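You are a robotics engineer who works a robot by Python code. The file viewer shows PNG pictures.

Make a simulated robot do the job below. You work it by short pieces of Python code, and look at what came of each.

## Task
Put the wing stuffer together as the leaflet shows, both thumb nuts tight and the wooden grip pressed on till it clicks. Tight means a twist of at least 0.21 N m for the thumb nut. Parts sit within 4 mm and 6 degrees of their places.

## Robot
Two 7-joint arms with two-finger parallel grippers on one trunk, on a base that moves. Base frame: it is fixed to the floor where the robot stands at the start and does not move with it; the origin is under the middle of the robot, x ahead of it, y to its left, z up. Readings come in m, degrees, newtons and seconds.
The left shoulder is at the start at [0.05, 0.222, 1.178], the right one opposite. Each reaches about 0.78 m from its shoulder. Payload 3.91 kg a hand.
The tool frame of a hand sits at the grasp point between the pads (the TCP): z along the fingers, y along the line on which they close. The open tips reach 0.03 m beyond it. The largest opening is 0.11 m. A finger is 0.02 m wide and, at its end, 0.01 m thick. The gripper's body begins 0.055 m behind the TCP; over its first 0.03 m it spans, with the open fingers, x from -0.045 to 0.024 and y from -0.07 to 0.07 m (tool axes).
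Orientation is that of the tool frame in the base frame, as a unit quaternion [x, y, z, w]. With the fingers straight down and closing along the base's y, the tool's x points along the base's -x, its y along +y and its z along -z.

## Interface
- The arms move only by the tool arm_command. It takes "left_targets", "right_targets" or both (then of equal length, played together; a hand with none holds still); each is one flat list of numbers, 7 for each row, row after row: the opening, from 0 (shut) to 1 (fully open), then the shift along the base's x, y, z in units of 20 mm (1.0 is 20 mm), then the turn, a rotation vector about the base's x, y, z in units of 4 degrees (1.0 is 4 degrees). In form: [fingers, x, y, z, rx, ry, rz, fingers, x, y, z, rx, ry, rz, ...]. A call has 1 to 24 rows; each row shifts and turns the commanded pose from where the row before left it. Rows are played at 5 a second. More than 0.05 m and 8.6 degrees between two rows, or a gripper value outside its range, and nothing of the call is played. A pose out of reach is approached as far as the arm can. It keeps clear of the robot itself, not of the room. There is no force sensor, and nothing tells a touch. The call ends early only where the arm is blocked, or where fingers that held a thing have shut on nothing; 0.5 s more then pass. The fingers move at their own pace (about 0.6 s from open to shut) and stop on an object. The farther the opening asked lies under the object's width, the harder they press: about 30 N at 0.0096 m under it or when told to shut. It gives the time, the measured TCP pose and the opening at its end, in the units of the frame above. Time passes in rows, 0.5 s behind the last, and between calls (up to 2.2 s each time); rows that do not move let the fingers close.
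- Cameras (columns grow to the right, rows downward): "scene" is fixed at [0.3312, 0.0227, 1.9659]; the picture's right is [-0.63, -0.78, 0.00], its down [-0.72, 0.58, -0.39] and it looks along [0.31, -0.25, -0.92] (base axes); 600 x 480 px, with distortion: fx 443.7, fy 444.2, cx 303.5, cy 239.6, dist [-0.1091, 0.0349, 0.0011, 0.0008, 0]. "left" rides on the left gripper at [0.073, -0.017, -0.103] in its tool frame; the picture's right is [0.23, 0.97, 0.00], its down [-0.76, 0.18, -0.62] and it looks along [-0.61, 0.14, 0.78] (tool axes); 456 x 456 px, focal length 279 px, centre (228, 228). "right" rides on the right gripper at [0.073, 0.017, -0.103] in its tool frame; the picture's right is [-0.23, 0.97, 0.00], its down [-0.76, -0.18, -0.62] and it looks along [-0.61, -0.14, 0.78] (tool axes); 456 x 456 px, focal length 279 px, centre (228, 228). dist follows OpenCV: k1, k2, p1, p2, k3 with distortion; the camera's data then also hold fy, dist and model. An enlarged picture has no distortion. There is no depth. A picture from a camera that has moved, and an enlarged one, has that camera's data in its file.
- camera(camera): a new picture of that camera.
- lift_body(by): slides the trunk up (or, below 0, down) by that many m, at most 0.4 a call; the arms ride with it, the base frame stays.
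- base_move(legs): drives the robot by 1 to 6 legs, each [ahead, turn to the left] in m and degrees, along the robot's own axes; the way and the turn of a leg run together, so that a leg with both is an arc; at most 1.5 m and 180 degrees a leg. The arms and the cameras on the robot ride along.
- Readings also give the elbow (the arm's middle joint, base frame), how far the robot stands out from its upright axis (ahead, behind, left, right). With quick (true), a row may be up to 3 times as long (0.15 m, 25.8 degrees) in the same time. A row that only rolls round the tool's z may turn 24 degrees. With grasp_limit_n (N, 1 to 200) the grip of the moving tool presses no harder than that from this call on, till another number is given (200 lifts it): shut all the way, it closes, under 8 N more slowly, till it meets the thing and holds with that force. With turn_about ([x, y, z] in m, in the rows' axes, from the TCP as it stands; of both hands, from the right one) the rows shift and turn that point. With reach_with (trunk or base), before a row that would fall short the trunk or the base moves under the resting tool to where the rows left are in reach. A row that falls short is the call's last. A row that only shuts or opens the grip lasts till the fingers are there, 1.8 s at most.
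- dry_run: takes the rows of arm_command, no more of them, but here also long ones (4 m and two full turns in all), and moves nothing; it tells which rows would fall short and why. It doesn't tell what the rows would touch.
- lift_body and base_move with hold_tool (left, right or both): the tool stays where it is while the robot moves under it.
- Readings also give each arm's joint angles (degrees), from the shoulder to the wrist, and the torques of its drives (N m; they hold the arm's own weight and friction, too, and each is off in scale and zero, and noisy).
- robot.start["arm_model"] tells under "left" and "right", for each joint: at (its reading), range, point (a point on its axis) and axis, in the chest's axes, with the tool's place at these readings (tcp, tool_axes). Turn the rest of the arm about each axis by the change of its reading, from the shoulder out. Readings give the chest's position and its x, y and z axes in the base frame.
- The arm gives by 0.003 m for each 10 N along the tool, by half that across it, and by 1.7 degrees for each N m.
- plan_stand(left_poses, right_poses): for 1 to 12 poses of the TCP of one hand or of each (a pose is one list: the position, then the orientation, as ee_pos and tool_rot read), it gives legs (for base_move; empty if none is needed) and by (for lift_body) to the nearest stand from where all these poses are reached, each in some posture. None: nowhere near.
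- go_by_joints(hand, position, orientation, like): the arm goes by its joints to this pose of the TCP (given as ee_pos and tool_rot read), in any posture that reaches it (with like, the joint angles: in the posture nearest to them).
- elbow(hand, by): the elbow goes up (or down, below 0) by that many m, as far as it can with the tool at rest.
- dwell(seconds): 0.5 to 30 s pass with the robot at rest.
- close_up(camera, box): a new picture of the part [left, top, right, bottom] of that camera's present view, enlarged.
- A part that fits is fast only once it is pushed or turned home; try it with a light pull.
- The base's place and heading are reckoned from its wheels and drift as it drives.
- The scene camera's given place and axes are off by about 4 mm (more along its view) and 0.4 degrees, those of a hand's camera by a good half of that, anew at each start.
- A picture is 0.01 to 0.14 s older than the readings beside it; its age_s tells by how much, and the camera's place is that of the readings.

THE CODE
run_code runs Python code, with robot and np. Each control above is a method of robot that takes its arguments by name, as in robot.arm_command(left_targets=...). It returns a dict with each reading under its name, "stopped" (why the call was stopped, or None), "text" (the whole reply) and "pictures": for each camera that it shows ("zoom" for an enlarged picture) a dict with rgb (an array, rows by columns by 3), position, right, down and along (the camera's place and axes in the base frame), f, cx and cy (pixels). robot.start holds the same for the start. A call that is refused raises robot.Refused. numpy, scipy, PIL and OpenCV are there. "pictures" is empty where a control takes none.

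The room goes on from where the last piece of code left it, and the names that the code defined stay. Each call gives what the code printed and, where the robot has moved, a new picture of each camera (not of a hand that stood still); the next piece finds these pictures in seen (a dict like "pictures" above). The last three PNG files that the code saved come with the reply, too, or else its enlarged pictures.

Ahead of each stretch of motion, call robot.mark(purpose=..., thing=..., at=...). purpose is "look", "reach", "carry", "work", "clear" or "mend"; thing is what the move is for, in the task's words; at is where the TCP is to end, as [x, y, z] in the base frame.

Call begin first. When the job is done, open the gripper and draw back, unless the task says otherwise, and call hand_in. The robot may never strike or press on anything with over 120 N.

Request:
begin()

```text
The code runs in /workdir/runs/start0.
t: 0.0
left_ee_pos: [0.3921, 0.0957, 1.1961]
left_tool_rot: [-0.001, 1.0, 0.0, 0.0]
left_opening: 0.1101
left_joint angles: [112.5, 29.2, -78.8, 96.7, -66.7, 108.7, -106.5]
left_joint torques: [13.75, 0.24, 6.31, -1.98, 0.02, -0.04, -0.03]
left_elbow: [0.2971, 0.3515, 1.2848]
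right_ee_pos: [0.3099, -0.2586, 1.1847]
right_tool_rot: [0.001, 1.0, 0.0, 0.0]
right_opening: 0.1099
right_joint angles: [-10.2, 126.2, 37.8, 120.0, 132.6, -90.6, 45.9]
right_joint torques: [5.13, 5.51, 4.65, -3.53, -0.06, -0.05, -0.03]
right_elbow: [0.0999, -0.4555, 1.3566]
trunk travel left (down, up): [-0.42, 0.062]
robot x, y, heading: [-0.0002, -0.0014, 0.2]
stands out: [0.437, 0.293, 0.414, 0.529]
chest position: [-0.0004, 0.0001, 1.1784]
chest axes: [[1.0, 0.0, 0.0], [0.0, 1.0, 0.0], [0.0, 0.0, 1.0]]
at 0 s; pictures: scene, right, left
```

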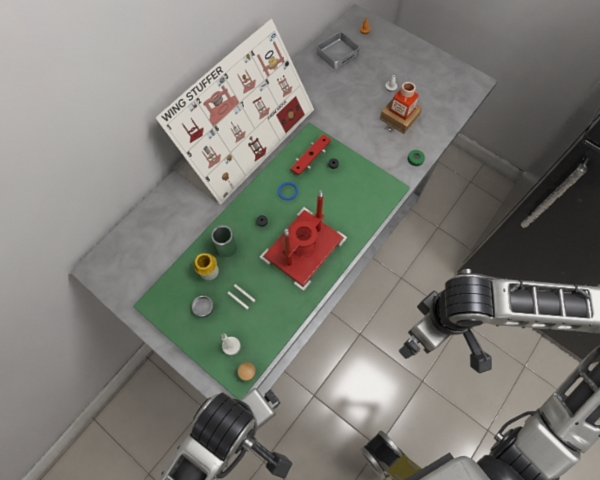

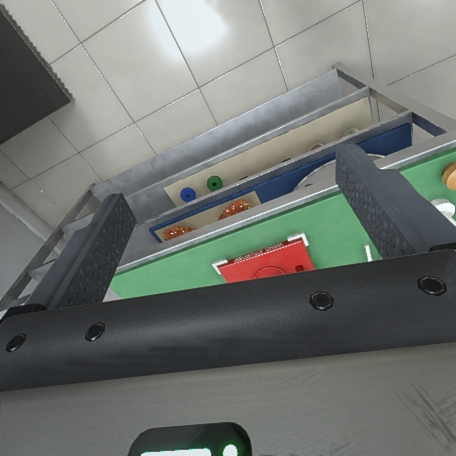

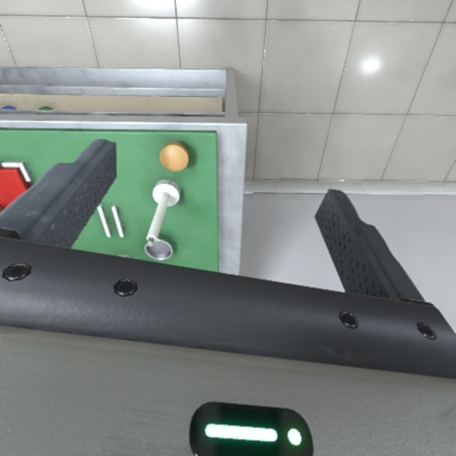

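```python
from PIL import Image
import cv2
print(robot.start.keys())
print(robot.start['text'] if 'text' in robot.start else '')
print(robot.start['arm_model'])
for k,p in robot.start['pictures'].items():
    print(k,{a:b for a,b in p.items() if a!='rgb'})
def zoom(cam,box,name=None):
    r=robot.close_up(camera=cam,box=box)
    p=r['pictures']['zoom']
    if name: Image.fromarray(p['rgb']).save(name)
    return p
p=zoom('scene',[150,15,320,205],'a.png')
print({a:b for a,b in p.items() if a!='rgb'}, p['rgb'].shape)
```

```text
dict_keys(['stopped', 'text', 't', 'left_ee_pos', 'left_tool_rot', 'left_opening', 'left_joint angles', 'left_joint torques', 'left_elbow', 'right_ee_pos', 'right_tool_rot', 'right_opening', 'right_joint angles', 'right_joint torques', 'right_elbow', 'trunk travel left (down, up)', 'robot x, y, heading', 'stands out', 'chest position', 'chest axes', 'pictures', 'arm_model'])
t: 0.0
left_ee_pos: [0.3921, 0.0957, 1.1961]
left_tool_rot: [-0.001, 1.0, 0.0, 0.0]
left_opening: 0.1101
left_joint angles: [112.5, 29.2, -78.8, 96.7, -66.7, 108.7, -106.5]
left_joint torques: [13.75, 0.24, 6.31, -1.98, 0.02, -0.04, -0.03]
left_elbow: [0.2971, 0.3515, 1.2848]
right_ee_pos: [0.3099, -0.2586, 1.1847]
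right_tool_rot: [0.001, 1.0, 0.0, 0.0]
right_opening: 0.1099
right_joint angles: [-10.2, 126.2, 37.8, 120.0, 132.6, -90.6, 45.9]
right_joint torques: [5.13, 5.51, 4.65, -3.53, -0.06, -0.05, -0.03]
right_elbow: [0.0999, -0.4555, 1.3566]
trunk travel left (down, up): [-0.42, 0.062]
robot x, y, heading: [-0.0002, -0.0014, 0.2]
stands out: [0.437, 0.293, 0.414, 0.529]
chest position: [-0.0004, 0.0001, 1.1784]
chest axes: [[1.0, 0.0, 0.0], [0.0, 1.0, 0.0], [0.0, 0.0, 1.0]]
{'left': {'at': [112.53, 29.16, -78.78, 96.72, -66.69, 108.71, -106.49], 'range': [[-66.0, 170.0], [-23.0, 147.0], [-147.0, 147.0], [2.0, 144.0], [-164.0, 164.0], [-115.0, 115.0], [-172.0, 172.0]], 'point': [[0.05, 0.1578, 0.0], [0.05, 0.2222, 0.0], [0.122, 0.2657, 0.0299], [0.2974, 0.3501, 0.1068], [0.3392, 0.2741, 0.1439], [0.392, 0.0963, 0.2068], [0.392, 0.0963, 0.1518]], 'axis': [[0.0, -1.0, 0.0], [-0.3831, 0.0, 0.9237], [-0.8067, -0.4872, -0.3346], [0.4634, -0.17, -0.8697], [-0.2699, 0.9077, -0.3212], [0.9585, 0.285, 0.0], [-0.0002, 0.0004, 1.0]], 'slides': [False, False, False, False, False, False, False], 'tcp': [0.392, 0.0963, 0.0168], 'tool_axes': [[-1.0, -0.0011, -0.0002], [-0.0011, 1.0, -0.0004], [0.0002, -0.0004, -1.0]]}, 'right': {'at': [-10.19, 126.21, 37.84, 119.96, 132.6, -90.59, 45.89], 'range': [[-66.0, 170.0], [-23.0, 147.0], [-147.0, 147.0], [2.0, 144.0], [-164.0, 164.0], [-115.0, 115.0], [-172.0, 172.0]], 'point': [[0.05, -0.1578, 0.0], [0.05, -0.2222, 0.0], [0.0593, -0.2943, 0.0519], [0.0984, -0.4551, 0.18], [0.1731, -0.3994, 0.1945], [0.3096, -0.259, 0.1966], [0.3097, -0.259, 0.1416]], 'axis': [[0.0, -1.0, 0.0], [-0.9842, 0.0, 0.1769], [0.1045, -0.8069, 0.5814], [-0.4911, 0.4665, 0.7357], [0.6971, 0.7169, 0.0108], [0.7169, -0.6971, 0.0005], [0.0007, 0.0, -1.0]], 'slides': [False, False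, False, False, False, False, False], 'tcp': [0.3098, -0.259, 0.0066], 'tool_axes': [[-1.0, 0.0016, -0.0007], [0.0016, 1.0, 0.0], [0.0007, 0.0, -1.0]]}}
scene {'position': array([0.3312, 0.0227, 1.9659]), 'right': array([-0.6281, -0.7781,  0.    ]), 'down': array([-0.7156,  0.5777, -0.3927]), 'along': array([ 0.3056, -0.2467, -0.9197]), 'f': 443.7, 'cx': 303.5, 'cy': 239.6, 'fy': 444.2, 'dist': array([-0.1091,  0.0349,  0.0011,  0.0008,  0.    ]), 'model': 'radial', 'age_s': 0.121}
right {'position': array([ 0.2364, -0.2421,  1.2881]), 'right': array([2.286e-01, 9.735e-01, 1.000e-04]), 'down': array([ 0.761 , -0.1787,  0.6236]), 'along': array([ 0.6071, -0.1425, -0.7817]), 'f': 279.3, 'cx': 228.0, 'cy': 228.0, 'age_s': 0.116}
left {'position': array([0.3186, 0.0798, 1.299 ]), 'right': array([-2.286e-01,  9.735e-01, -9.000e-04]), 'down': array([0.7612, 0.1792, 0.6233]), 'along': array([ 0.6069,  0.1419, -0.782 ]), 'f': 279.3, 'cx': 228.0, 'cy': 228.0, 'age_s': 0.09}
{'position': array([0.3312, 0.0227, 1.9659]), 'right': array([-0.6281, -0.7781,  0.    ]), 'down': array([-0.7156,  0.5777, -0.3927]), 'along': array([ 0.3056, -0.2467, -0.9197]), 'f': 1065.1, 'cx': 471.8, 'cy': 561.7, 'age_s': 0.121} (479, 600, 3)
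at 0 s; pictures: a.png
```

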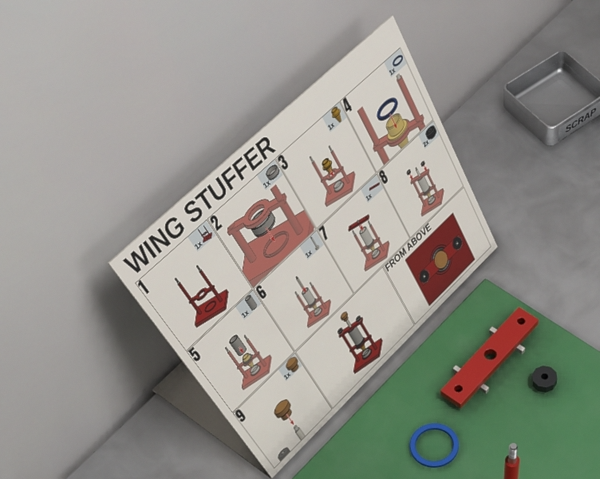

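```python
def ray(p,u,v):
    if 'dist' in p and p.get('dist') is not None:
        K=np.array([[p['f'],0,p['cx']],[0,p.get('fy',p['f']),p['cy']],[0,0,1]])
        x,y=cv2.undistortPoints(np.array([[[u,v]]],float),K,np.array(p['dist']))[0,0]
    else:
        x=(u-p['cx'])/p['f']; y=(v-p['cy'])/p.get('fy',p['f'])
    d=x*np.array(p['right'])+y*np.array(p['down'])+np.array(p['along'])
    return np.array(p['position']),d/np.linalg.norm(d)
def onz(p,u,v,z):
    o,d=ray(p,u,v); return o+d*(z-o[2])/d[2]
def proj(p,P):
    P=np.array(P,float)-p['position']
    x=P@np.array(p['right']);y=P@np.array(p['down']);z=P@np.array(p['along'])
    x=x/z;y=y/z
    if 'dist' in p:
        k1,k2,p1,p2,k3=p['dist'];r2=x*x+y*y
        s=1+k1*r2+k2*r2**2+k3*r2**3
        x,y=x*s+2*p1*x*y+p2*(r2+2*x*x), y*s+p1*(r2+2*y*y)+2*p2*x*y
    return np.stack([p['cx']+p['f']*x,p['cy']+p.get('fy',p['f'])*y],-1)
def tri(obs):
    A=np.zeros((3,3));b=np.zeros(3)
    rs=[ray(*o) for o in obs]
    for o,d in rs:
        M=np.eye(3)-np.outer(d,d);A+=M;b+=M@o
    X=np.linalg.solve(A,b)
    return X,[np.linalg.norm(np.cross(X-o,d)) for o,d in rs]
S0=robot.start['pictures']['scene']; L0=robot.start['pictures']['left']; R0=robot.start['pictures']['right']
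pl=p
corn=[(109,262),(392,17),(497,247),(271,478)]
dirs=[ray(pl,*c)[1] for c in corn]
o=pl['position']
def leaf(u0,v0,u1,v1,name,W=1000):
    # homography from the leaflet's unit square to direction
    Hs=cv2.getPerspectiveTransform(np.float32([[0,0],[1,0],[1,1],[0,1]]),np.float32(corn))
    q=cv2.perspectiveTransform(np.float32([[[u0,v0],[u1,v0],[u1,v1],[u0,v1]]]),Hs)[0]
    Ps=[o+ray(pl,*c)[1] for c in q]
    s=proj(S0,Ps)
    box=[s[:,0].min()-1,s[:,1].min()-1,s[:,0].max()+1,s[:,1].max()+1]
    z=zoom('scene',[float(b) for b in box])
    s=proj(z,Ps)
    H=int(W*(v1-v0)/(u1-u0)/1.33)
    M=cv2.getPerspectiveTransform(np.float32(s),np.float32([[0,0],[W,0],[W,H],[0,H]]))
    im=cv2.warpPerspective(z['rgb'],M,(W,H),flags=cv2.INTER_CUBIC)
    Image.fromarray(im).save(name)
leaf(0,0.08,0.5,0.42,'a.png',1200)
leaf(0.5,0.08,1,0.42,'b.png',1200)
leaf(0,0.38,0.5,0.72,'c.png',1200)
```

```text
at 0 s; pictures: a.png, b.png, c.png
```

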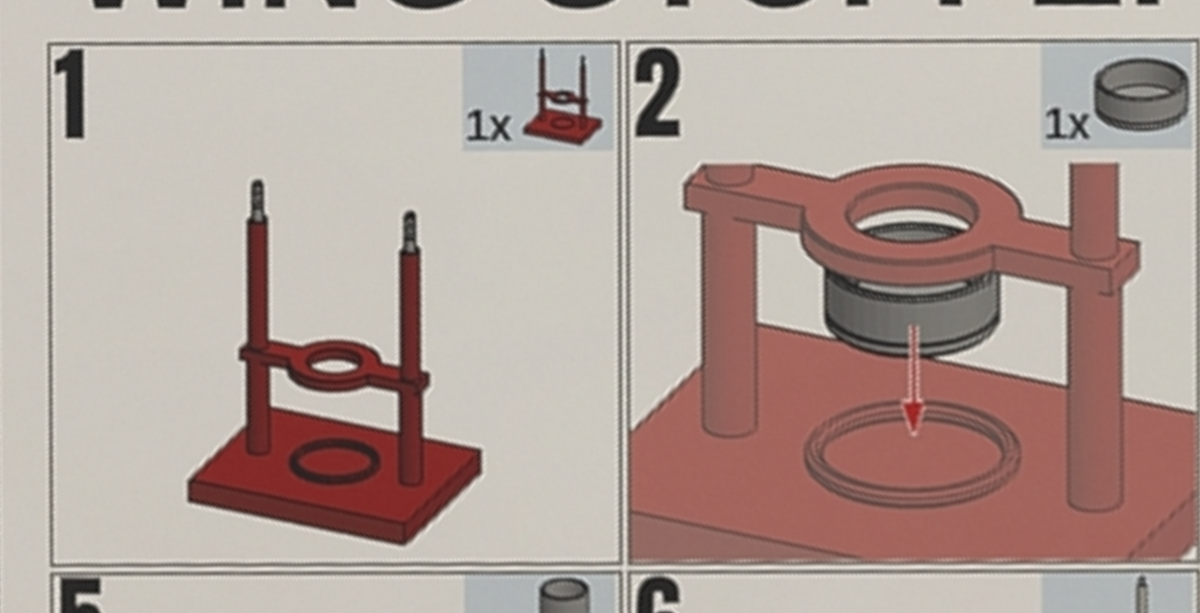

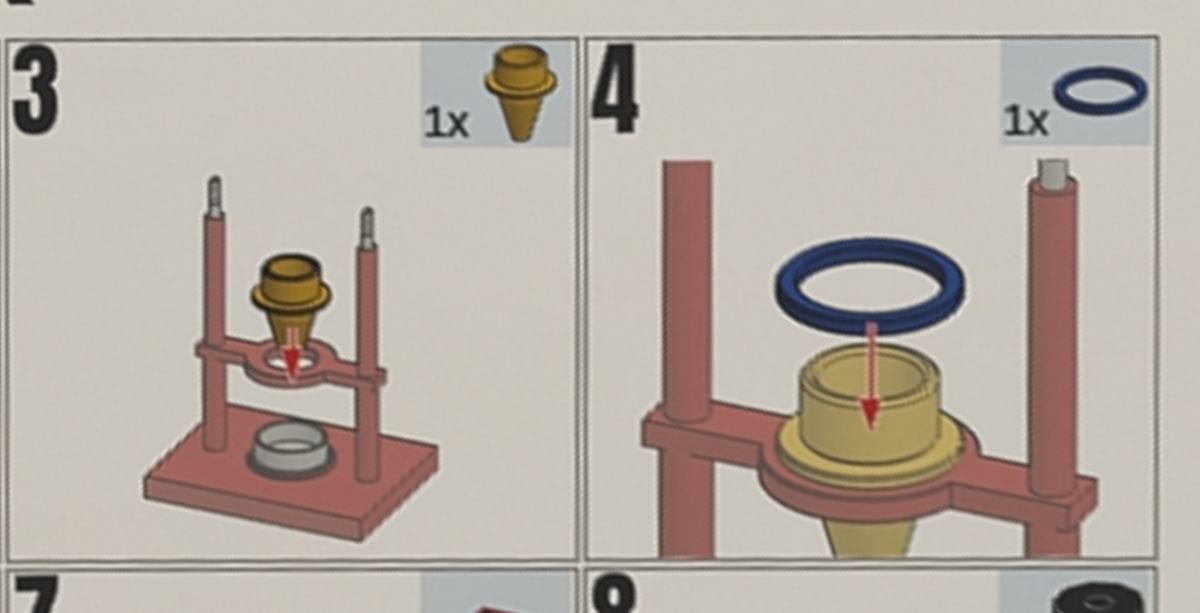

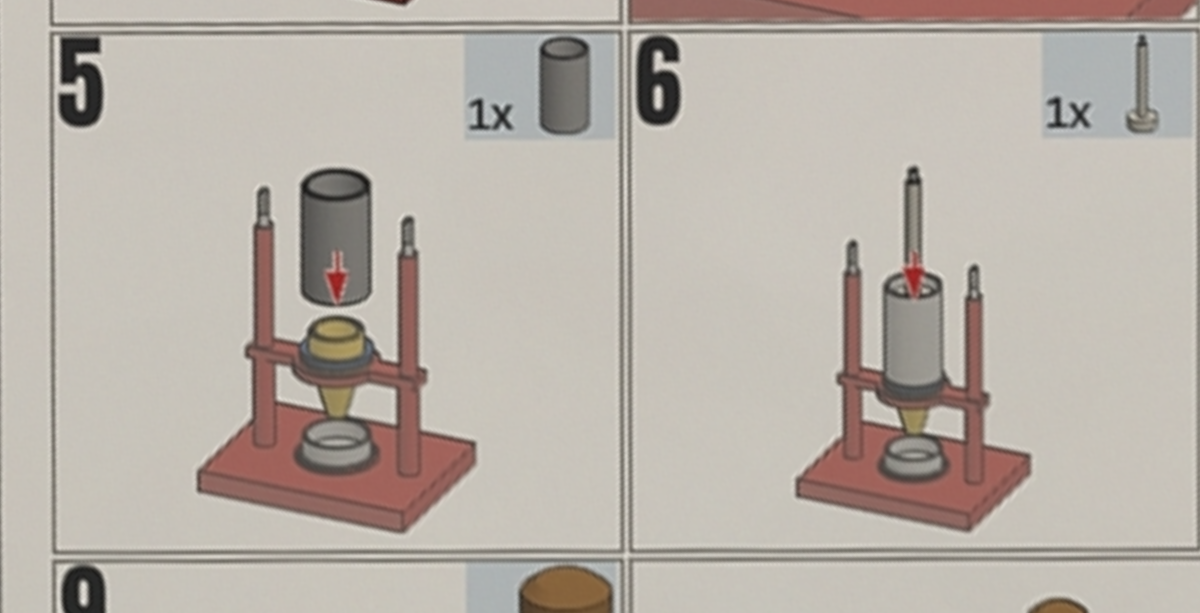

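```python
leaf(0.5,0.38,1,0.72,'a.png',1200)
leaf(0,0.67,0.5,1,'b.png',1200)
leaf(0.5,0.67,1,1,'c.png',1200)
```

```text
at 0 s; pictures: a.png, b.png, c.png
```

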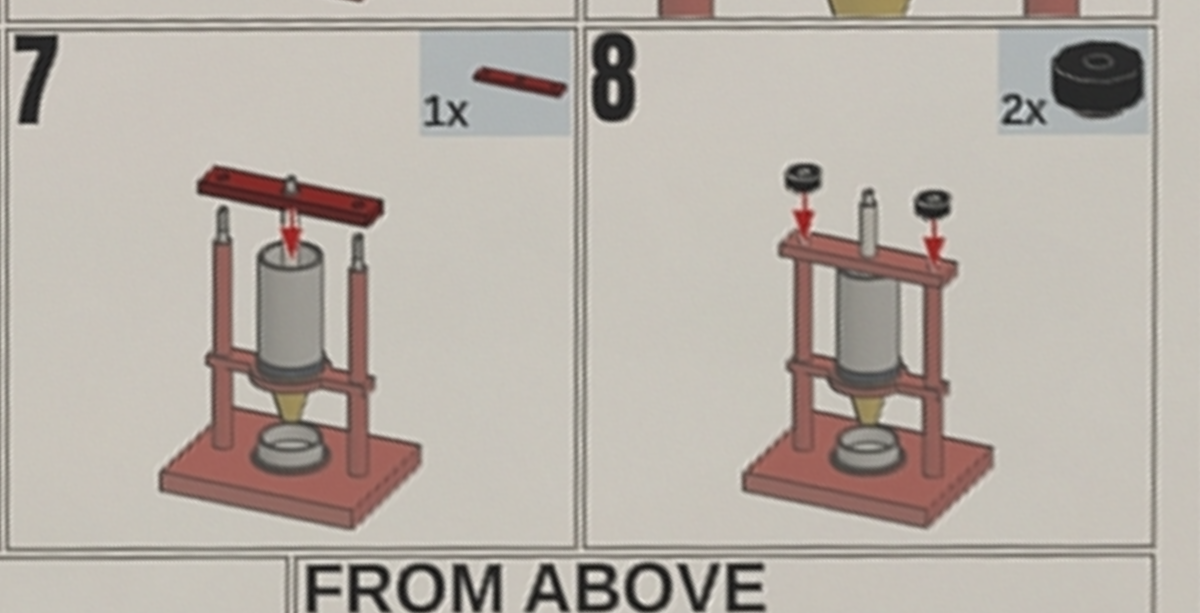

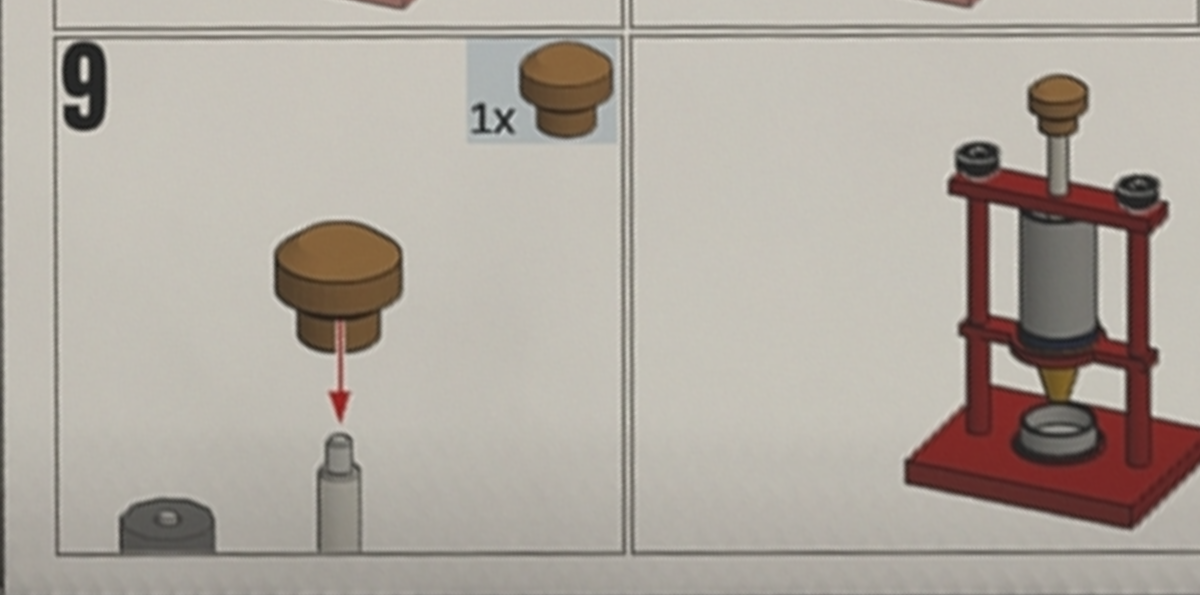

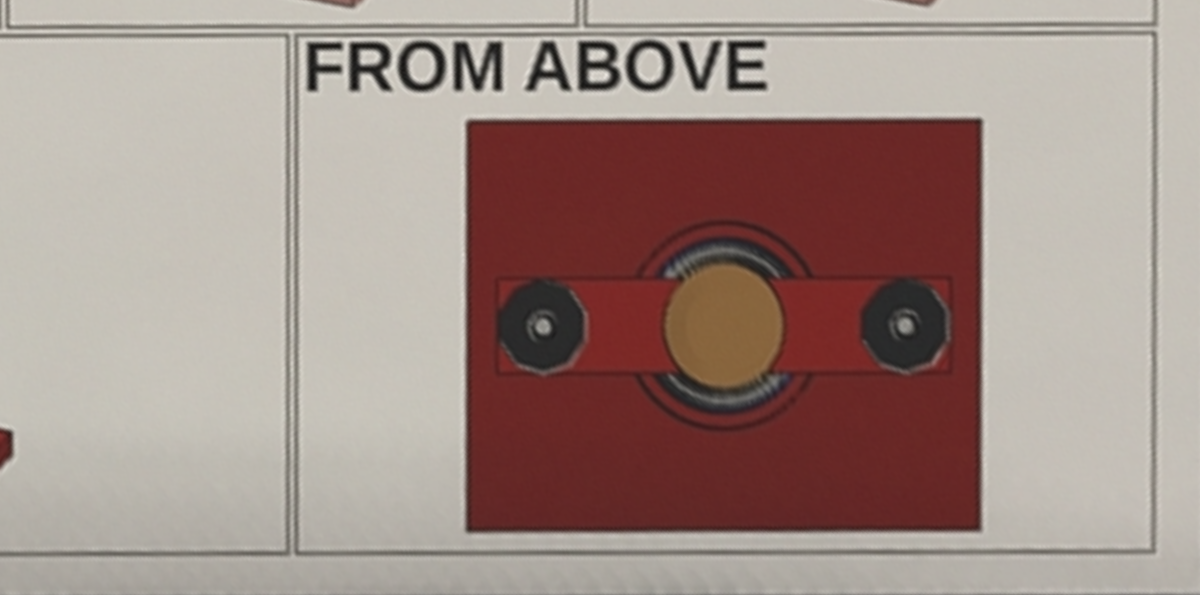

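```python
zA=zoom('scene',[180,215,280,295],'a.png')
zB=zoom('scene',[175,285,295,390],'b.png')
zC=zoom('scene',[245,180,365,295],'c.png')
```

```text
at 0 s; pictures: a.png, b.png, c.png
```

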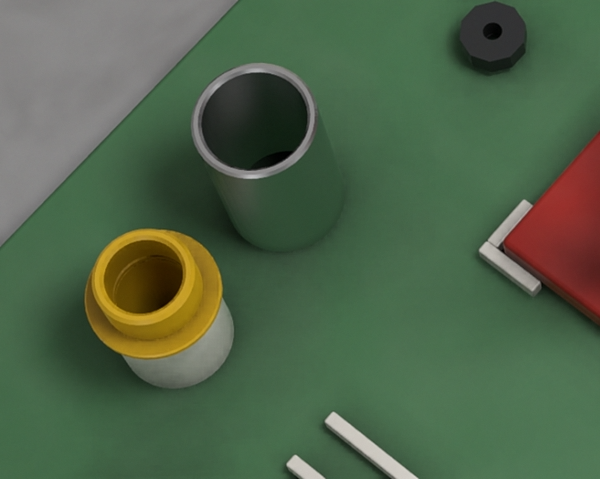

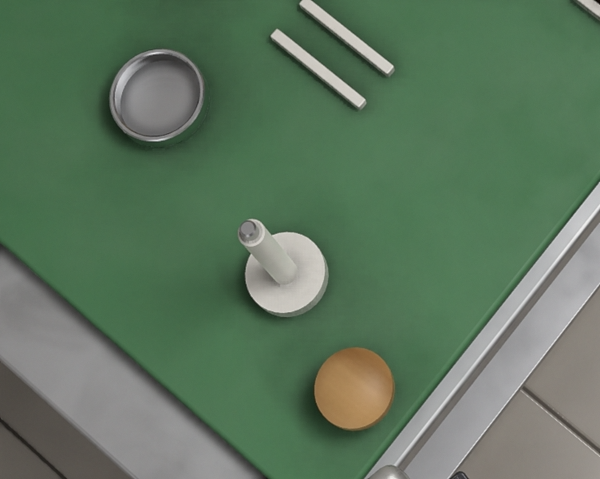

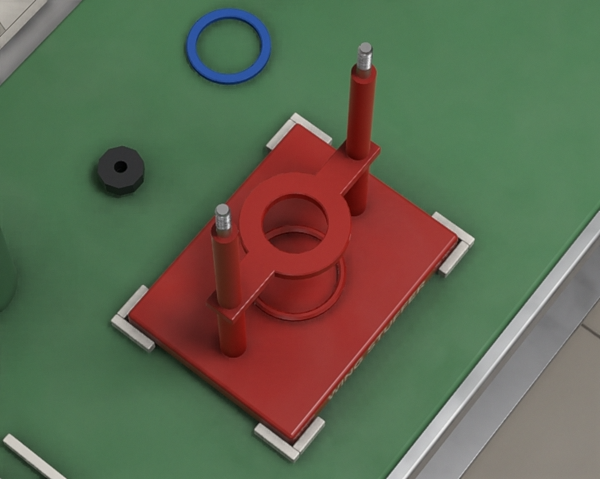

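```python
zD=zoom('scene',[260,120,360,210],'a.png')
zE=zoom('scene',[305,5,445,175],'b.png')
zL=zoom('left',[80,130,230,280],'c.png')
```

```text
at 0 s; pictures: a.png, b.png, c.png
```

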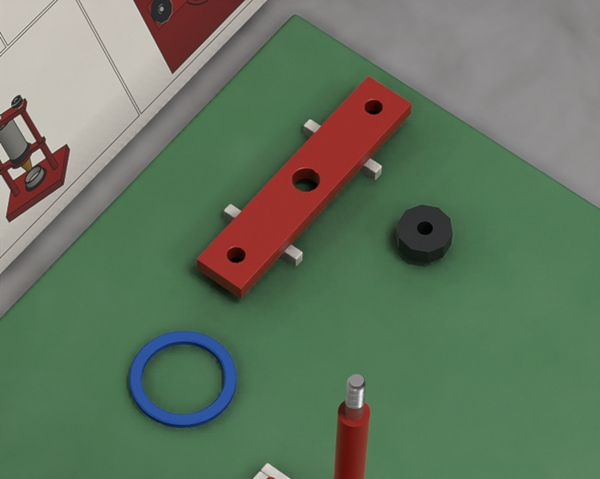

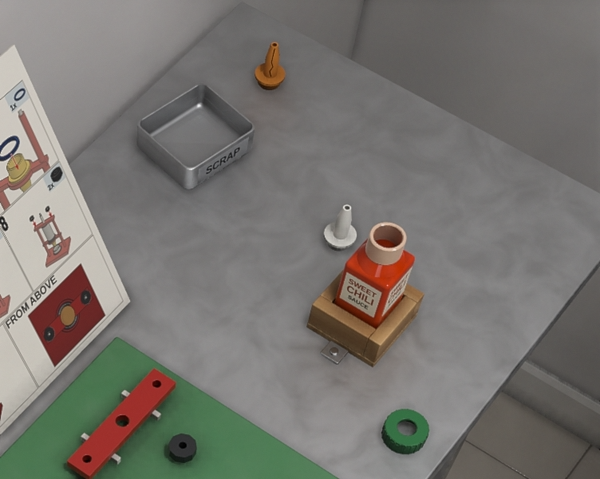

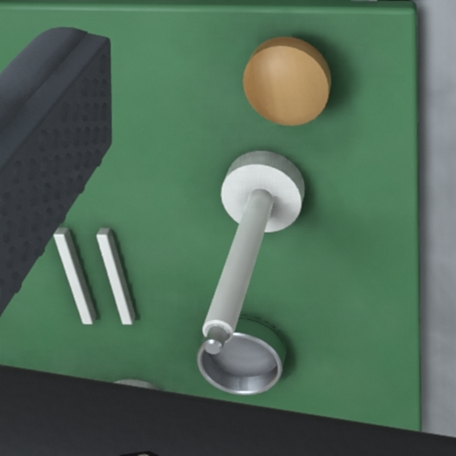

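```python
zR=zoom('right',[205,215,325,300],'a.png')
zL2=zoom('left',[0,140,76,216],'b.png')
# sticks
print(tri([(zB,391,68),(zL,61,230)]))
print(tri([(zB,363,103),(zL,104,230)]))
print(tri([(zB,274,33),(zL,127,322)]))
print('plunger tip',tri([(zB,248,229),(zL,213,346)]))
print('grip',tri([(zB,354,388),(zL,287,83)]))
print('cup',tri([(zB,157,95),(zL,240,361)]))
print('pl disc',tri([(zB,286,272),(zL,262,197)]))
```

```text
(array([ 0.63286361, -0.06953314,  0.90039377]), [np.float64(0.003992022910446001), np.float64(0.003992022910445941)])
(array([ 0.62664498, -0.04568276,  0.90095203]), [np.float64(0.0038904749678258504), np.float64(0.0038904749678258556)])
(array([ 0.68863314, -0.0309862 ,  0.90608239]), [np.float64(0.004507393107156131), np.float64(0.0045073931071561565)])
plunger tip (array([0.57630178, 0.04025919, 1.03079937]), [np.float64(0.003612113879137296), np.float64(0.0036121138791373572)])
grip (array([0.50402851, 0.04689747, 0.92160747]), [np.float64(0.003625250525266513), np.float64(0.0036252505252665204)])
cup (array([0.69879888, 0.03911374, 0.9120054 ]), [np.float64(0.0044506875241940936), np.float64(0.0044506875241940875)])
pl disc (array([0.57626047, 0.0402952 , 0.91197155]), [np.float64(0.0035907115124953325), np.float64(0.003590711512495343)])
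at 0 s; pictures: a.png, b.png
```

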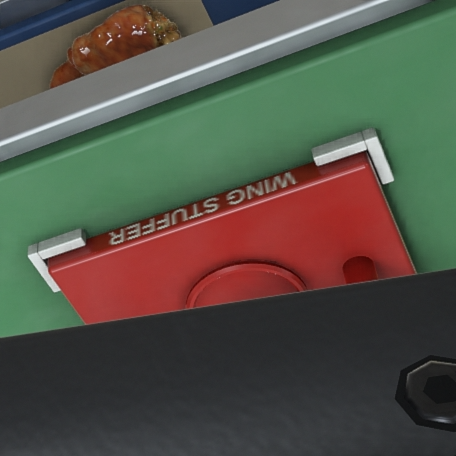

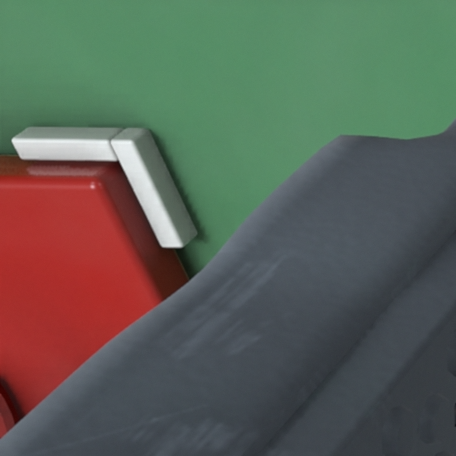

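```python
print('front-left corner top',tri([(zC,292,436),(zL2,95,184),(zR,364,163)]))
print(tri([(zL2,95,184),(zR,364,163)]))
print(tri([(zC,292,436),(zR,364,163)]))
print('front-right',tri([(zC,457,238),(zR,50,270)]))
print('white corner',tri([(zL2,148,131),(zR,374,133)]),tri([(zC,294,461),(zR,374,133)]))
for z in (0.89,0.9):
    print(z)
    for n,p,u,v,h in [('ring',zC,228,45,.004),('nut1',zC,121,166,.014),('nut2',zD,425,228,.014),('bar c',zD,306,180,.018),('bar l',zD,236,255,.018),('bar r',zD,374,107,.018),
        ('c1',zC,292,436,.016),('c2',zC,457,238,.016),('c3',zC,297,125,.016),('c4',zC,128,316,.016),('seat',zC,298,274,.019),('postL',zC,233,345,.016),('postR',zC,356,206,.016),('barrel b',zA,285,197,0),('holder b',zA,176,333,0)]:
        print(n,onz(p,u,v,z+h).round(4))
```

```text
front-left corner top (array([ 0.58641959, -0.18802001,  0.91085543]), [np.float64(0.0052077785145152305), np.float64(0.0031716814242431137), np.float64(0.0024413605920223635)])
(array([ 0.58490641, -0.19052555,  0.91212224]), [np.float64(0.000577541173211541), np.float64(0.0005775411732114926)])
(array([ 0.59064421, -0.1869857 ,  0.90453616]), [np.float64(0.003100489532030155), np.float64(0.003100489532030069)])
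front-right (array([ 0.6245277 , -0.3491622 ,  0.90830975]), [np.float64(0.004193378446631668), np.float64(0.004193378446631949)])
white corner (array([ 0.57536913, -0.18281938,  0.90076747]), [np.float64(0.0022476235730054844), np.float64(0.0022476235730055608)]) (array([ 0.57980537, -0.17977861,  0.89652347]), [np.float64(0.003293788030842213), np.float64(0.0032937880308422703)])
0.89
ring [ 0.8289 -0.3229  0.894 ]
nut1 [ 0.7977 -0.2121  0.904 ]
nut2 [ 0.8143 -0.477   0.904 ]
bar c [ 0.8758 -0.445   0.908 ]
bar l [ 0.8626 -0.3863  0.908 ]
bar r [ 0.889  -0.5038  0.908 ]
c1 [ 0.5888 -0.1839  0.906 ]
c2 [ 0.6245 -0.3455  0.906 ]
c3 [ 0.7491 -0.3173  0.906 ]
c4 [ 0.7121 -0.1536  0.906 ]
seat [ 0.6672 -0.2519  0.909 ]
postL [ 0.6566 -0.1922  0.906 ]
postR [ 0.6812 -0.3103  0.906 ]
barrel b [ 0.7961 -0.0949  0.89  ]
holder b [ 0.7736 -0.0218  0.89  ]
0.9
ring [ 0.8242 -0.3197  0.904 ]
nut1 [ 0.7934 -0.2099  0.914 ]
nut2 [ 0.8098 -0.4723  0.914 ]
bar c [ 0.8706 -0.4406  0.918 ]
bar l [ 0.8576 -0.3824  0.918 ]
bar r [ 0.8838 -0.4988  0.918 ]
c1 [ 0.5864 -0.1819  0.916 ]
c2 [ 0.6217 -0.3421  0.916 ]
c3 [ 0.7452 -0.3141  0.916 ]
c4 [ 0.7085 -0.152   0.916 ]
seat [ 0.664  -0.2493  0.919 ]
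postL [ 0.6535 -0.1902  0.916 ]
postR [ 0.6779 -0.3072  0.916 ]
barrel b [ 0.7917 -0.0938  0.9   ]
holder b [ 0.7695 -0.0214  0.9   ]
at 0 s; pictures: none, as the robot has not moved
```

```python
zG=zoom('scene',[390,265,520,380],'a.png')
zH=zoom('scene',[170,380,300,480],'b.png')
zI=zoom('scene',[340,330,600,480],'c.png')
```

```text
at 0 s; pictures: a.png, b.png, c.png
```

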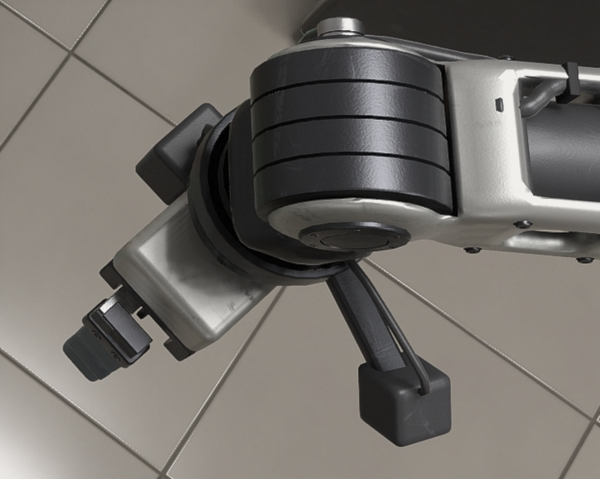

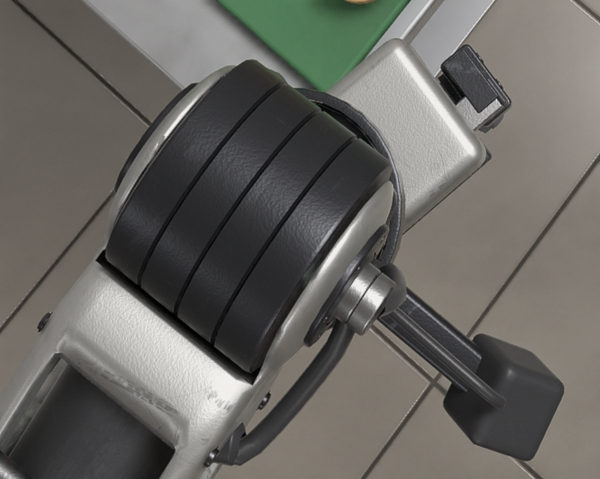

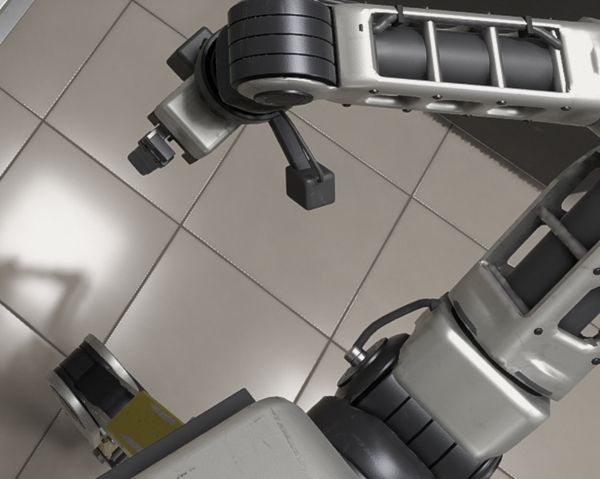

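```python
from scipy.spatial.transform import Rotation as Rot
from scipy.optimize import least_squares
np.set_printoptions(precision=4,suppress=True,linewidth=160)
AM=robot.start['arm_model']
def fk(hand,q,full=False):
    m=AM[hand];R=np.eye(3);t=np.zeros(3);pts=[]
    for i in range(7):
        a=np.array(m['axis'][i]);a=a/np.linalg.norm(a);p=np.array(m['point'][i])
        pts.append(R@p+t)
        Ri=Rot.from_rotvec(a*np.radians(q[i]-m['at'][i])).as_matrix()
        t=t+R@(p-Ri@p);R=R@Ri
    P=R@np.array(m['tcp'])+t;Rt=R@np.array(m['tool_axes']).T
    return (P,Rt,pts) if full else (P,Rt)
for h in AM:
    pts=np.array(AM[h]['point']);print(np.linalg.norm(pts[3]-pts[1]),np.linalg.norm(pts[5]-pts[3]))
    print(fk(h,np.zeros(7),True))
for z in (0.0,0.1,0.2): print('wheel',onz(zI,50,375,z),onz(zI,88,337,z))
def onvert(p,u,v,xy):
    o,d=ray(p,u,v);s=(np.array(xy)-o[:2])@d[:2]/(d[:2]@d[:2]);X=o+s*d
    return X[2],np.cross(d[:2]/np.linalg.norm(d[:2]),np.array(xy)-X[:2])
zm=0.895
pL=onz(zC,233,345,zm+.016)[:2];pR=onz(zC,356,206,zm+.016)[:2];c=(pL+pR)/2
print(pL,pR,c)
print('pin tops',onvert(zC,223,210,pL),onvert(zC,366,48,pR))
print('post tops',onvert(zC,224,229,pL),onvert(zC,364,70,pR))
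print('bridge top',onvert(zC,295,224,c))
print('table edge',onz(S0,247,398,zm),onz(S0,496,82,zm),onz(S0,69,274,zm))
print('leaflet bottom',onz(pl,271,478,zm),onz(pl,497,247,zm))
```

```text
0.2982807570058786 0.28872755324007443
(array([ 0.0499,  0.2222, -0.7756]), array([[-1.    , -0.    , -0.    ],
       [-0.    ,  1.    , -0.0002],
       [ 0.    , -0.0002, -1.    ]]), [array([0.05  , 0.1578, 0.    ]), array([0.05  , 0.2222, 0.    ]), array([ 0.05  ,  0.2222, -0.0893]), array([ 0.07  ,  0.2221, -0.2976]), array([ 0.0499,  0.2221, -0.3898]), array([ 0.0499,  0.2221, -0.5856]), array([ 0.05  ,  0.2221, -0.6406])])
0.2983034864026902 0.2886801170846375
(array([ 0.05  , -0.2222, -0.7756]), array([[-1.    ,  0.0002, -0.0001],
       [ 0.0002,  1.    ,  0.    ],
       [ 0.0001,  0.    , -1.    ]]), [array([ 0.05  , -0.1578,  0.    ]), array([ 0.05  , -0.2222,  0.    ]), array([ 0.05  , -0.2222, -0.0893]), array([ 0.07  , -0.2222, -0.2976]), array([ 0.05  , -0.2221, -0.3898]), array([ 0.05  , -0.2221, -0.5856]), array([ 0.0501, -0.2222, -0.6406])])
wheel [ 0.1111 -0.1076  0.    ] [ 0.1143 -0.207   0.    ]
wheel [ 0.1223 -0.101   0.1   ] [ 0.1253 -0.1953  0.1   ]
wheel [ 0.1335 -0.0944  0.2   ] [ 0.1363 -0.1836  0.2   ]
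[ 0.6551 -0.1912] [ 0.6796 -0.3088] [ 0.6673 -0.25  ]
pin tops (np.float64(1.110411211523155), array(0.001)) (np.float64(1.1124868268562627), array(-0.001))
post tops (np.float64(1.0864235915920344), array(0.0006)) (np.float64(1.0883355219188027), array(-0.0012))
bridge top (np.float64(0.9880200403083801), array(-0.0003))
table edge [0.4603 0.0862 0.895 ] [ 0.7273 -1.0926  0.895 ] [0.9971 0.2746 0.895 ]
leaflet bottom [ 0.9098 -0.1525  0.895 ] [ 1.0004 -0.558   0.895 ]
at 0 s; pictures: none, as the robot has not moved
```

```python
from PIL import ImageDraw
def show(p,polys,name,scale=2,pts=()):
    im=Image.fromarray(p['rgb']).resize((p['rgb'].shape[1]*scale,p['rgb'].shape[0]*scale),Image.BICUBIC);d=ImageDraw.Draw(im)
    for pl_ in polys:
        col='cyan'
        if isinstance(pl_,tuple): pl_,col=pl_
        s=proj(p,pl_)*scale
        d.line([tuple(x) for x in s],fill=col,width=1)
    for P,t in pts:
        s=proj(p,P)*scale;d.ellipse([s[0]-2,s[1]-2,s[0]+2,s[1]+2],outline='yellow');d.text((s[0]+3,s[1]),t,fill='yellow')
    im.save(name)
polys=[]
for x in np.arange(-0.2,0.61,0.2): polys.append(np.array([[x,y,0] for y in np.linspace(-1.4,0.3,20)]))
for y in np.arange(-1.4,0.31,0.2): polys.append(np.array([[x,y,0] for x in np.linspace(-.2,0.6,20)]))
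show(S0,polys,'a.png',2,[([x,y,0],'%.1f,%.1f'%(x,y)) for x in (0,.2,.4) for y in (0,-.4,-.8,-1.2)])
print(onz(R0,73,100,0),onz(R0,17,0,0),onz(R0,0,146,0))
print('table leg',onz(R0,335,66,0),onz(L0,230,68,0),onz(R0,92,186,0))
z1=zoom('scene',[440,110,600,340],'b.png')
z2=zoom('scene',[330,400,480,480],'c.png')
dn=[0,1,0,0]
print(robot.plan_stand(left_poses=[[0.795,-0.095,0.98]+dn,[0.5,0.047,0.94]+dn,[0.665,-0.25,1.22]+dn,[0.797,-0.212,0.93]+dn],right_poses=[[0.875,-0.445,0.93]+dn,[0.665,-0.25,1.2]+dn])['text'])
```

```text
[ 0.395  -0.9671  0.    ] [ 0.05   -0.9726  0.    ] [ 0.4995 -1.4232  0.    ]
table leg [0.5217 0.1343 0.    ] [0.5116 0.1325 0.    ] [ 0.7975 -1.1096 -0.    ]
legs: None
by: None
at 0 s; pictures: scene, a.png, b.png, c.png
```

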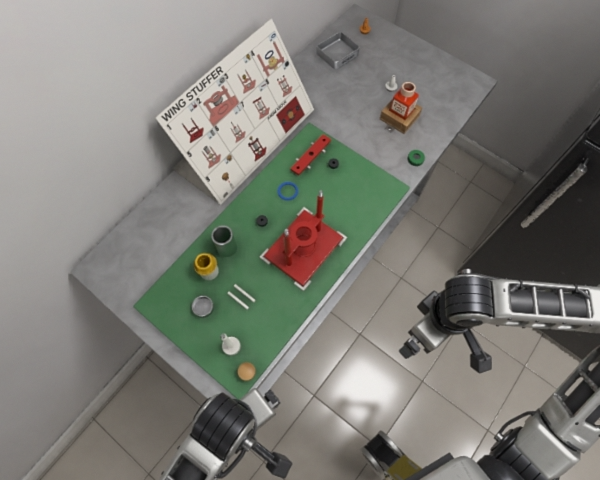

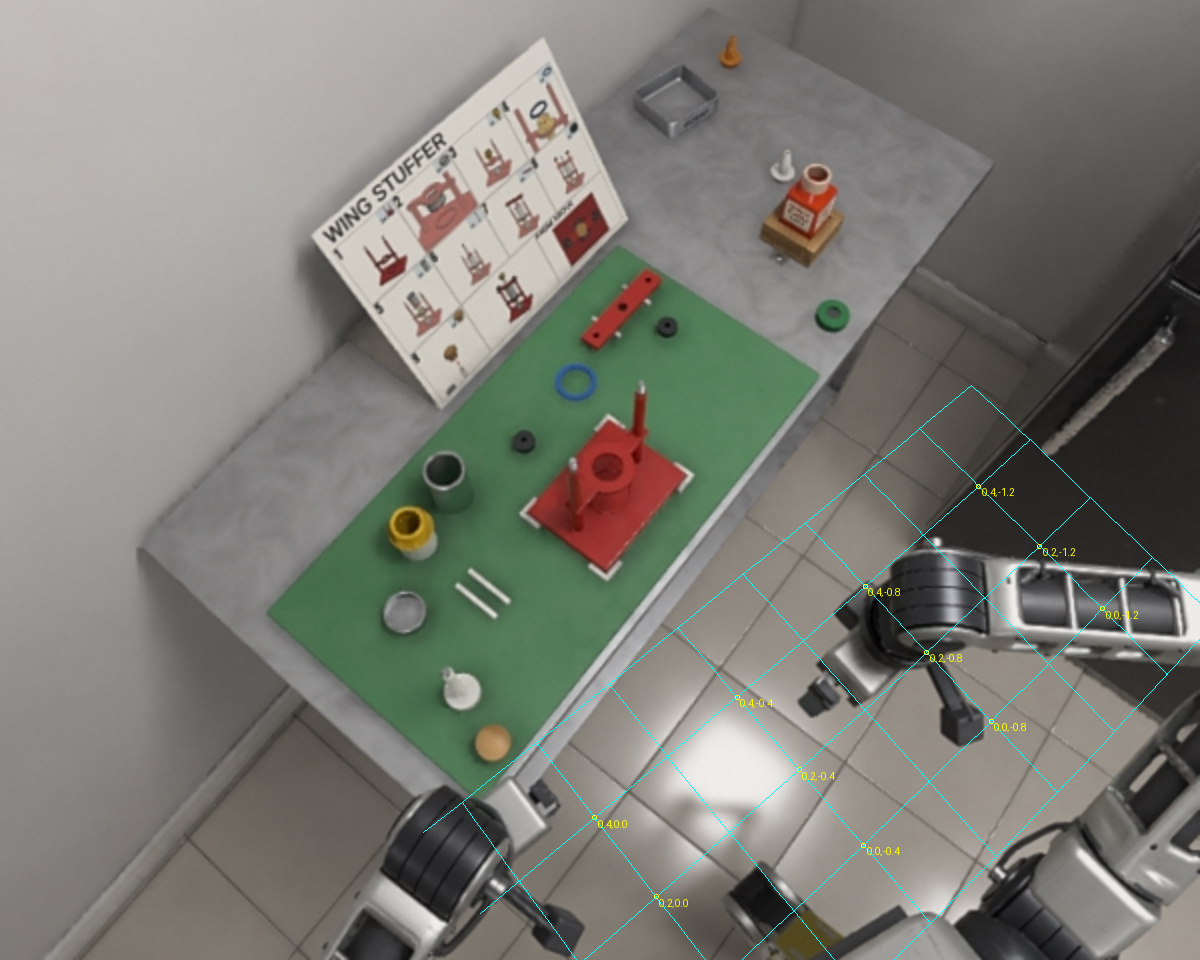

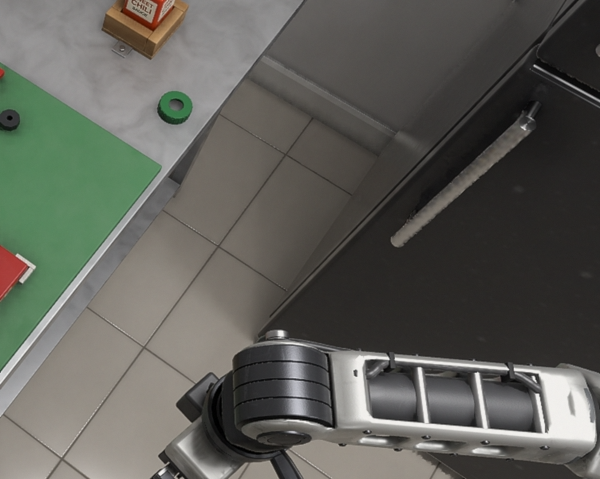

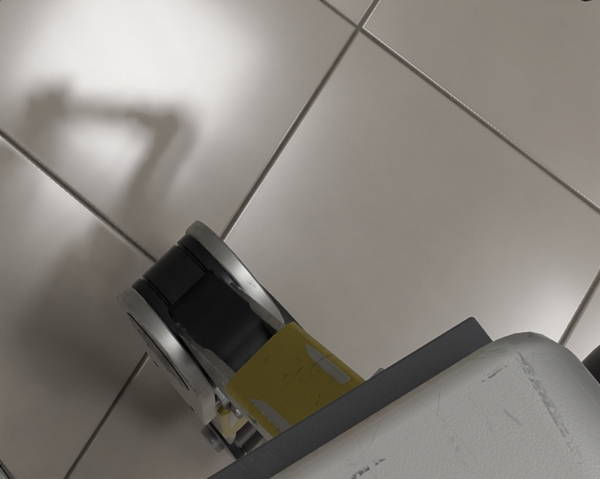

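```python
PSI=np.radians(12.3)
Nn=np.array([np.cos(PSI),np.sin(PSI),0]);Ll=np.array([-np.sin(PSI),np.cos(PSI),0]);Z=np.array([0,0,1.])
DN=Rot.from_quat([0,1,0,0])
def ori(yaw,pitch=0,roll=0):
    # yaw about base z (deg); pitch>0 leans fingers forward (away from camera side)
    return Rot.from_euler('z',yaw,degrees=True)*Rot.from_euler('y',-pitch,degrees=True)*Rot.from_euler('x',roll,degrees=True)*DN
def ps(L=None,R=None):
    kw={}
    if L: kw['left_poses']=[list(map(float,p))+list(map(float,o.as_quat())) for p,o in L]
    if R: kw['right_poses']=[list(map(float,p))+list(map(float,o.as_quat())) for p,o in R]
    return robot.plan_stand(**kw)['text'].replace('\n',' ')
o12=ori(12.3)
print(ps(R=[([0.875,-0.445,0.93],o12)]))
print(ps(R=[([0.875,-0.445,0.93],ori(12.3,20))]))
print(ps(R=[([0.826,-0.32,0.927],o12)]))
print(ps(R=[([0.665,-0.25,1.2],o12)]))
print(ps(L=[([0.797,-0.212,0.93],o12)]))
print(ps(L=[([0.797,-0.212,0.93],o12)],R=[([0.826,-0.32,0.927],o12)]))
for x in (0.56,0.59,0.61,0.63):
    d=(np.array([x,-0.222,0.93])-robot.start['right_ee_pos'])/0.02
    print(x,robot.dry_run(right_targets=[1,*map(float,d),0,0,0])['text'])
```

```text
legs: [[0.0, -51.3], [0.4802, 0.0], [0.0, 81.3]] by: 0.0
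legs: [[0.0, -33.7], [0.2704, 0.0], [0.0, 63.7]] by: 0.0
legs: [[0.0, -18.4], [0.2372, 0.0], [0.0, 48.4]] by: 0.0
legs: [[0.0, -18.4], [0.2372, 0.0], [0.0, 18.4]] by: 0.0
legs: [[0.0, -51.3], [0.4802, 0.0], [0.0, 51.3]] by: 0.0
legs: [[0.0, -51.3], [0.4802, 0.0], [0.0, 66.3]] by: 0.0
0.56 right hand would fall short: row 1 (row 1: joint 1, 2 at its end (1 is at the shoulder); short by 0.059 m and 0.0 degrees; another posture of the arm reaches the last pose; with reach_with the robot looks for a place from which the rows are in reach)
0.59 right hand would fall short: row 1 (row 1: joint 1, 2 at its end (1 is at the shoulder); short by 0.086 m and 0.0 degrees; another posture of the arm reaches the last pose; with reach_with the robot looks for a place from which the rows are in reach)
0.61 right hand would fall short: row 1 (row 1: joint 1, 2 at its end (1 is at the shoulder); short by 0.106 m and 0.0 degrees; another posture of the arm reaches the last pose; with reach_with the robot looks for a place from which the rows are in reach)
0.63 right hand would fall short: row 1 (row 1: joint 1, 2 at its end (1 is at the shoulder); short by 0.123 m and 0.0 degrees; another posture of the arm reaches the last pose; with reach_with the robot looks for a place from which the rows are in reach)
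at 0 s; pictures: scene
```

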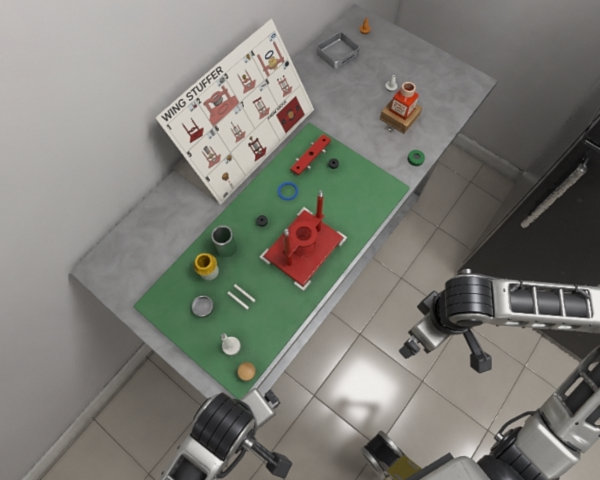

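```python
def ik(hand,P,R,q0,w=0.002):
    rng=np.array(AM[hand]['range']);Rm=R.as_matrix()
    def f(q):
        p,r=fk(hand,q)
        return np.r_[(p-P)*100,Rot.from_matrix(r@Rm.T).as_rotvec()*20,w*(q-q0)]
    s=least_squares(f,np.clip(q0,rng[:,0]+1,rng[:,1]-1),bounds=(rng[:,0],rng[:,1]))
    return s.x,np.linalg.norm(s.fun[:6])
def bench(P): P=np.array(P,float);return np.array([P@Nn,P@Ll,P[2]])
def unb(n,l,z): return n*Nn+l*Ll+z*Z
B=np.array([0.205,-0.37,1.1784])
def chk(hand,n,Pb,o,q0):
    q,e=ik(hand,np.array(Pb)-B,o,np.array(q0,float));print(hand,n,q.round(0),round(e,3),'elbow',(fk(hand,q,True)[2][3]+[0,0,1.178]).round(3));return q
qL=np.array(AM['left']['at'])
print(fk('right',qL*[1,1,-1,1,-1,1,-1]),fk('right',qL))
q=qL
for n,P,o in [('cup',[0.68,-0.12,0.93],ori(45,50)),('cup2',[0.68,-0.10,0.93],ori(-68,50)),('seat',[0.58,-0.388,0.945],ori(0,50)),('nozzle',[0.75,-0.186,0.99],ori(0)),('noz up',[0.75,-0.186,1.08],ori(0)),('st',[0.595,-0.388,1.03],ori(0)),('barrel',[0.757,-0.262,0.97],ori(0)),('plunger',[0.571,-0.083,1.0],ori(0)),('hi',[0.595,-0.388,1.22],ori(0)),('nut1',[0.733,-0.377,0.928],ori(0)),('grip',[0.503,-0.061,0.935],ori(0))]:
    q=chk('left',n,P,o,q)
```

```text
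(array([ 0.1518, -0.5627, -0.0829]), array([[-0.596 ,  0.7853,  0.1678],
       [ 0.7854,  0.5264,  0.3257],
       [ 0.1674,  0.3259, -0.9305]])) (array([ 0.3921, -0.0962,  0.0169]), array([[-1.    ,  0.0014,  0.0001],
       [ 0.0014,  1.    ,  0.0005],
       [-0.0001,  0.0005, -1.    ]]))
left cup [  86.   41. -110.  114. -145.   99.  -55.] 0.002 elbow [0.286 0.403 1.153]
left cup2 [ 106.   59. -147.   90. -164.  -36. -123.] 3.784 elbow [0.211 0.472 1.206]
left seat [ 101.   -2. -121.  122. -138.   90.  -45.] 0.003 elbow [0.343 0.195 1.225]
left nozzle [  91.   31.  -92.   72.  -88.   89. -139.] 0.002 elbow [0.315 0.359 1.184]
left noz up [ 100.   30.  -89.   69.  -84.   99. -140.] 0.0 elbow [0.315 0.352 1.225]
left st [ 97.  12. -90.  97. -83.  91. -95.] 0.001 elbow [0.343 0.267 1.212]
left barrel [  90.   19.  -94.   65.  -88.   86. -134.] 0.001 elbow [0.338 0.301 1.177]
left plunger [  94.   71.  -92.  121.  -88.   91. -130.] 0.001 elbow [0.167 0.496 1.186]
left hi [ 118.    8.  -82.   79.  -64.  106. -103.] 0.001 elbow [0.31  0.245 1.321]
left nut1 [  89.    2. -102.   57.  -85.   80. -125.] 0.001 elbow [0.348 0.213 1.168]
left grip [  90.   84. -103.  133.  -99.   81. -129.] 0.002 elbow [0.103 0.516 1.174]
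at 0 s; pictures: none, as the robot has not moved
```

```python
def dry(hand,P0,R0,wps):
    rows=[];P=np.array(P0,float);R=R0
    for p,o in wps:
        p=np.array(p,float)
        rows+=[1.0,*map(float,(p-P)/0.02),*map(float,np.degrees((o*R.inv()).as_rotvec())/4)];P=p;R=o
    return robot.dry_run(**{hand+'_targets':rows})['text']
Bz=B*[1,1,0]
seq=[([0.65,-0.15,1.03],ori(45,50)),([0.68,-0.12,0.93],ori(45,50)),([0.64,-0.16,0.97],ori(45,50)),([0.52,-0.3,0.96],ori(15,50)),([0.52,-0.388,0.955],ori(0,50)),([0.58,-0.388,0.945],ori(0,50)),([0.52,-0.388,0.97],ori(0,50)),([0.55,-0.25,1.1],ori(0,20)),([0.75,-0.186,1.08],ori(0)),([0.75,-0.186,0.99],ori(0)),([0.75,-0.186,1.1],ori(0)),([0.595,-0.388,1.2],ori(0)),([0.595,-0.388,1.03],ori(0)),([0.757,-0.262,0.97],ori(0)),([0.571,-0.083,1.0],ori(0)),([0.595,-0.388,1.22],ori(0)),([0.733,-0.377,0.928],ori(0)),([0.503,-0.061,0.935],ori(0))]
print(dry('left',robot.start['left_ee_pos'],DN,[(np.array(p)-Bz,o) for p,o in seq]))
for yaw in (55,65,75):
  for q0 in ([100,50,-90,120,-90,90,-90],[80,50,-90,120,-90,90,0],[100,50,-90,120,90,-90,0]):
    a=np.radians(yaw)
    chk('right',yaw,[0.595-0.2*np.cos(a),-0.388-0.2*np.sin(a),1.15],ori(yaw,40),q0)
q=[100,50,-90,120,-90,90,-90]
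for n,P,o in [('ring',[0.741,-0.492,0.926],ori(0)),('ring',[0.741,-0.492,0.926],ori(90)),('st',[0.595,-0.388,1.03],ori(0)),('st',[0.595,-0.388,1.03],ori(90)),('bar',[0.76,-0.621,0.93],ori(90)),('barst',[0.595,-0.388,1.2],ori(90)),('nut2',[0.694,-0.639,0.93],ori(0))]:
    q=chk('right',n,P,o,q)
```

```text
every row is in reach
right 55 [ 102.   86.  -65.  144.  -62.   71. -172.] 1.178 elbow [ 0.086 -0.518  1.195]
right 55 [  88.   85.  -51.  144.  -63.   73. -171.] 1.177 elbow [ 0.09  -0.518  1.189]
right 55 [104.  86. -67. 144. 118. -71.   8.] 1.183 elbow [ 0.086 -0.518  1.195]
right 65 [  44.   42.    7.  137.  -76.  115. -172.] 0.181 elbow [ 0.217 -0.422  1.033]
right 65 [  44.   42.    7.  137.  -76.  115. -172.] 0.181 elbow [ 0.217 -0.422  1.033]
right 65 [109.  87. -79. 137. 121. -70. -11.] 0.001 elbow [ 0.082 -0.518  1.193]
right 75 [  51.   42.   -1.  131.  -75.  115. -172.] 4.264 elbow [ 0.234 -0.42   1.053]
right 75 [102.  82. -76. 126. -55.  73. 153.] 0.003 elbow [ 0.109 -0.514  1.195]
right 75 [104.  82. -78. 126. 125. -73. -28.] 0.001 elbow [ 0.108 -0.514  1.196]
right ring [  86.   23.  -95.   71.  -92.   82. -132.] 0.002 elbow [ 0.331 -0.321  1.154]
right ring [ 118.   12. -147.  100.  -97.   35. -172.] 9.223 elbow [ 0.318 -0.273  1.299]
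right st [ 133.    6. -131.  102.  -46.   56. -114.] 0.001 elbow [ 0.277 -0.237  1.371]
right st [  93.   18.  -86.  109.  -90.   95. -172.] 3.765 elbow [ 0.338 -0.297  1.196]
right bar [ 115.   30. -147.  103. -113.   40. -172.] 11.85 elbow [ 0.294 -0.364  1.274]
right barst [ 102.   13.  -64.   96.  -76.  115. -172.] 4.41 elbow [ 0.335 -0.274  1.248]
right nut2 [  73.   49.  -77.   89. -101.   90. -141.] 0.001 elbow [ 0.252 -0.434  1.122]
at 0 s; pictures: scene
```

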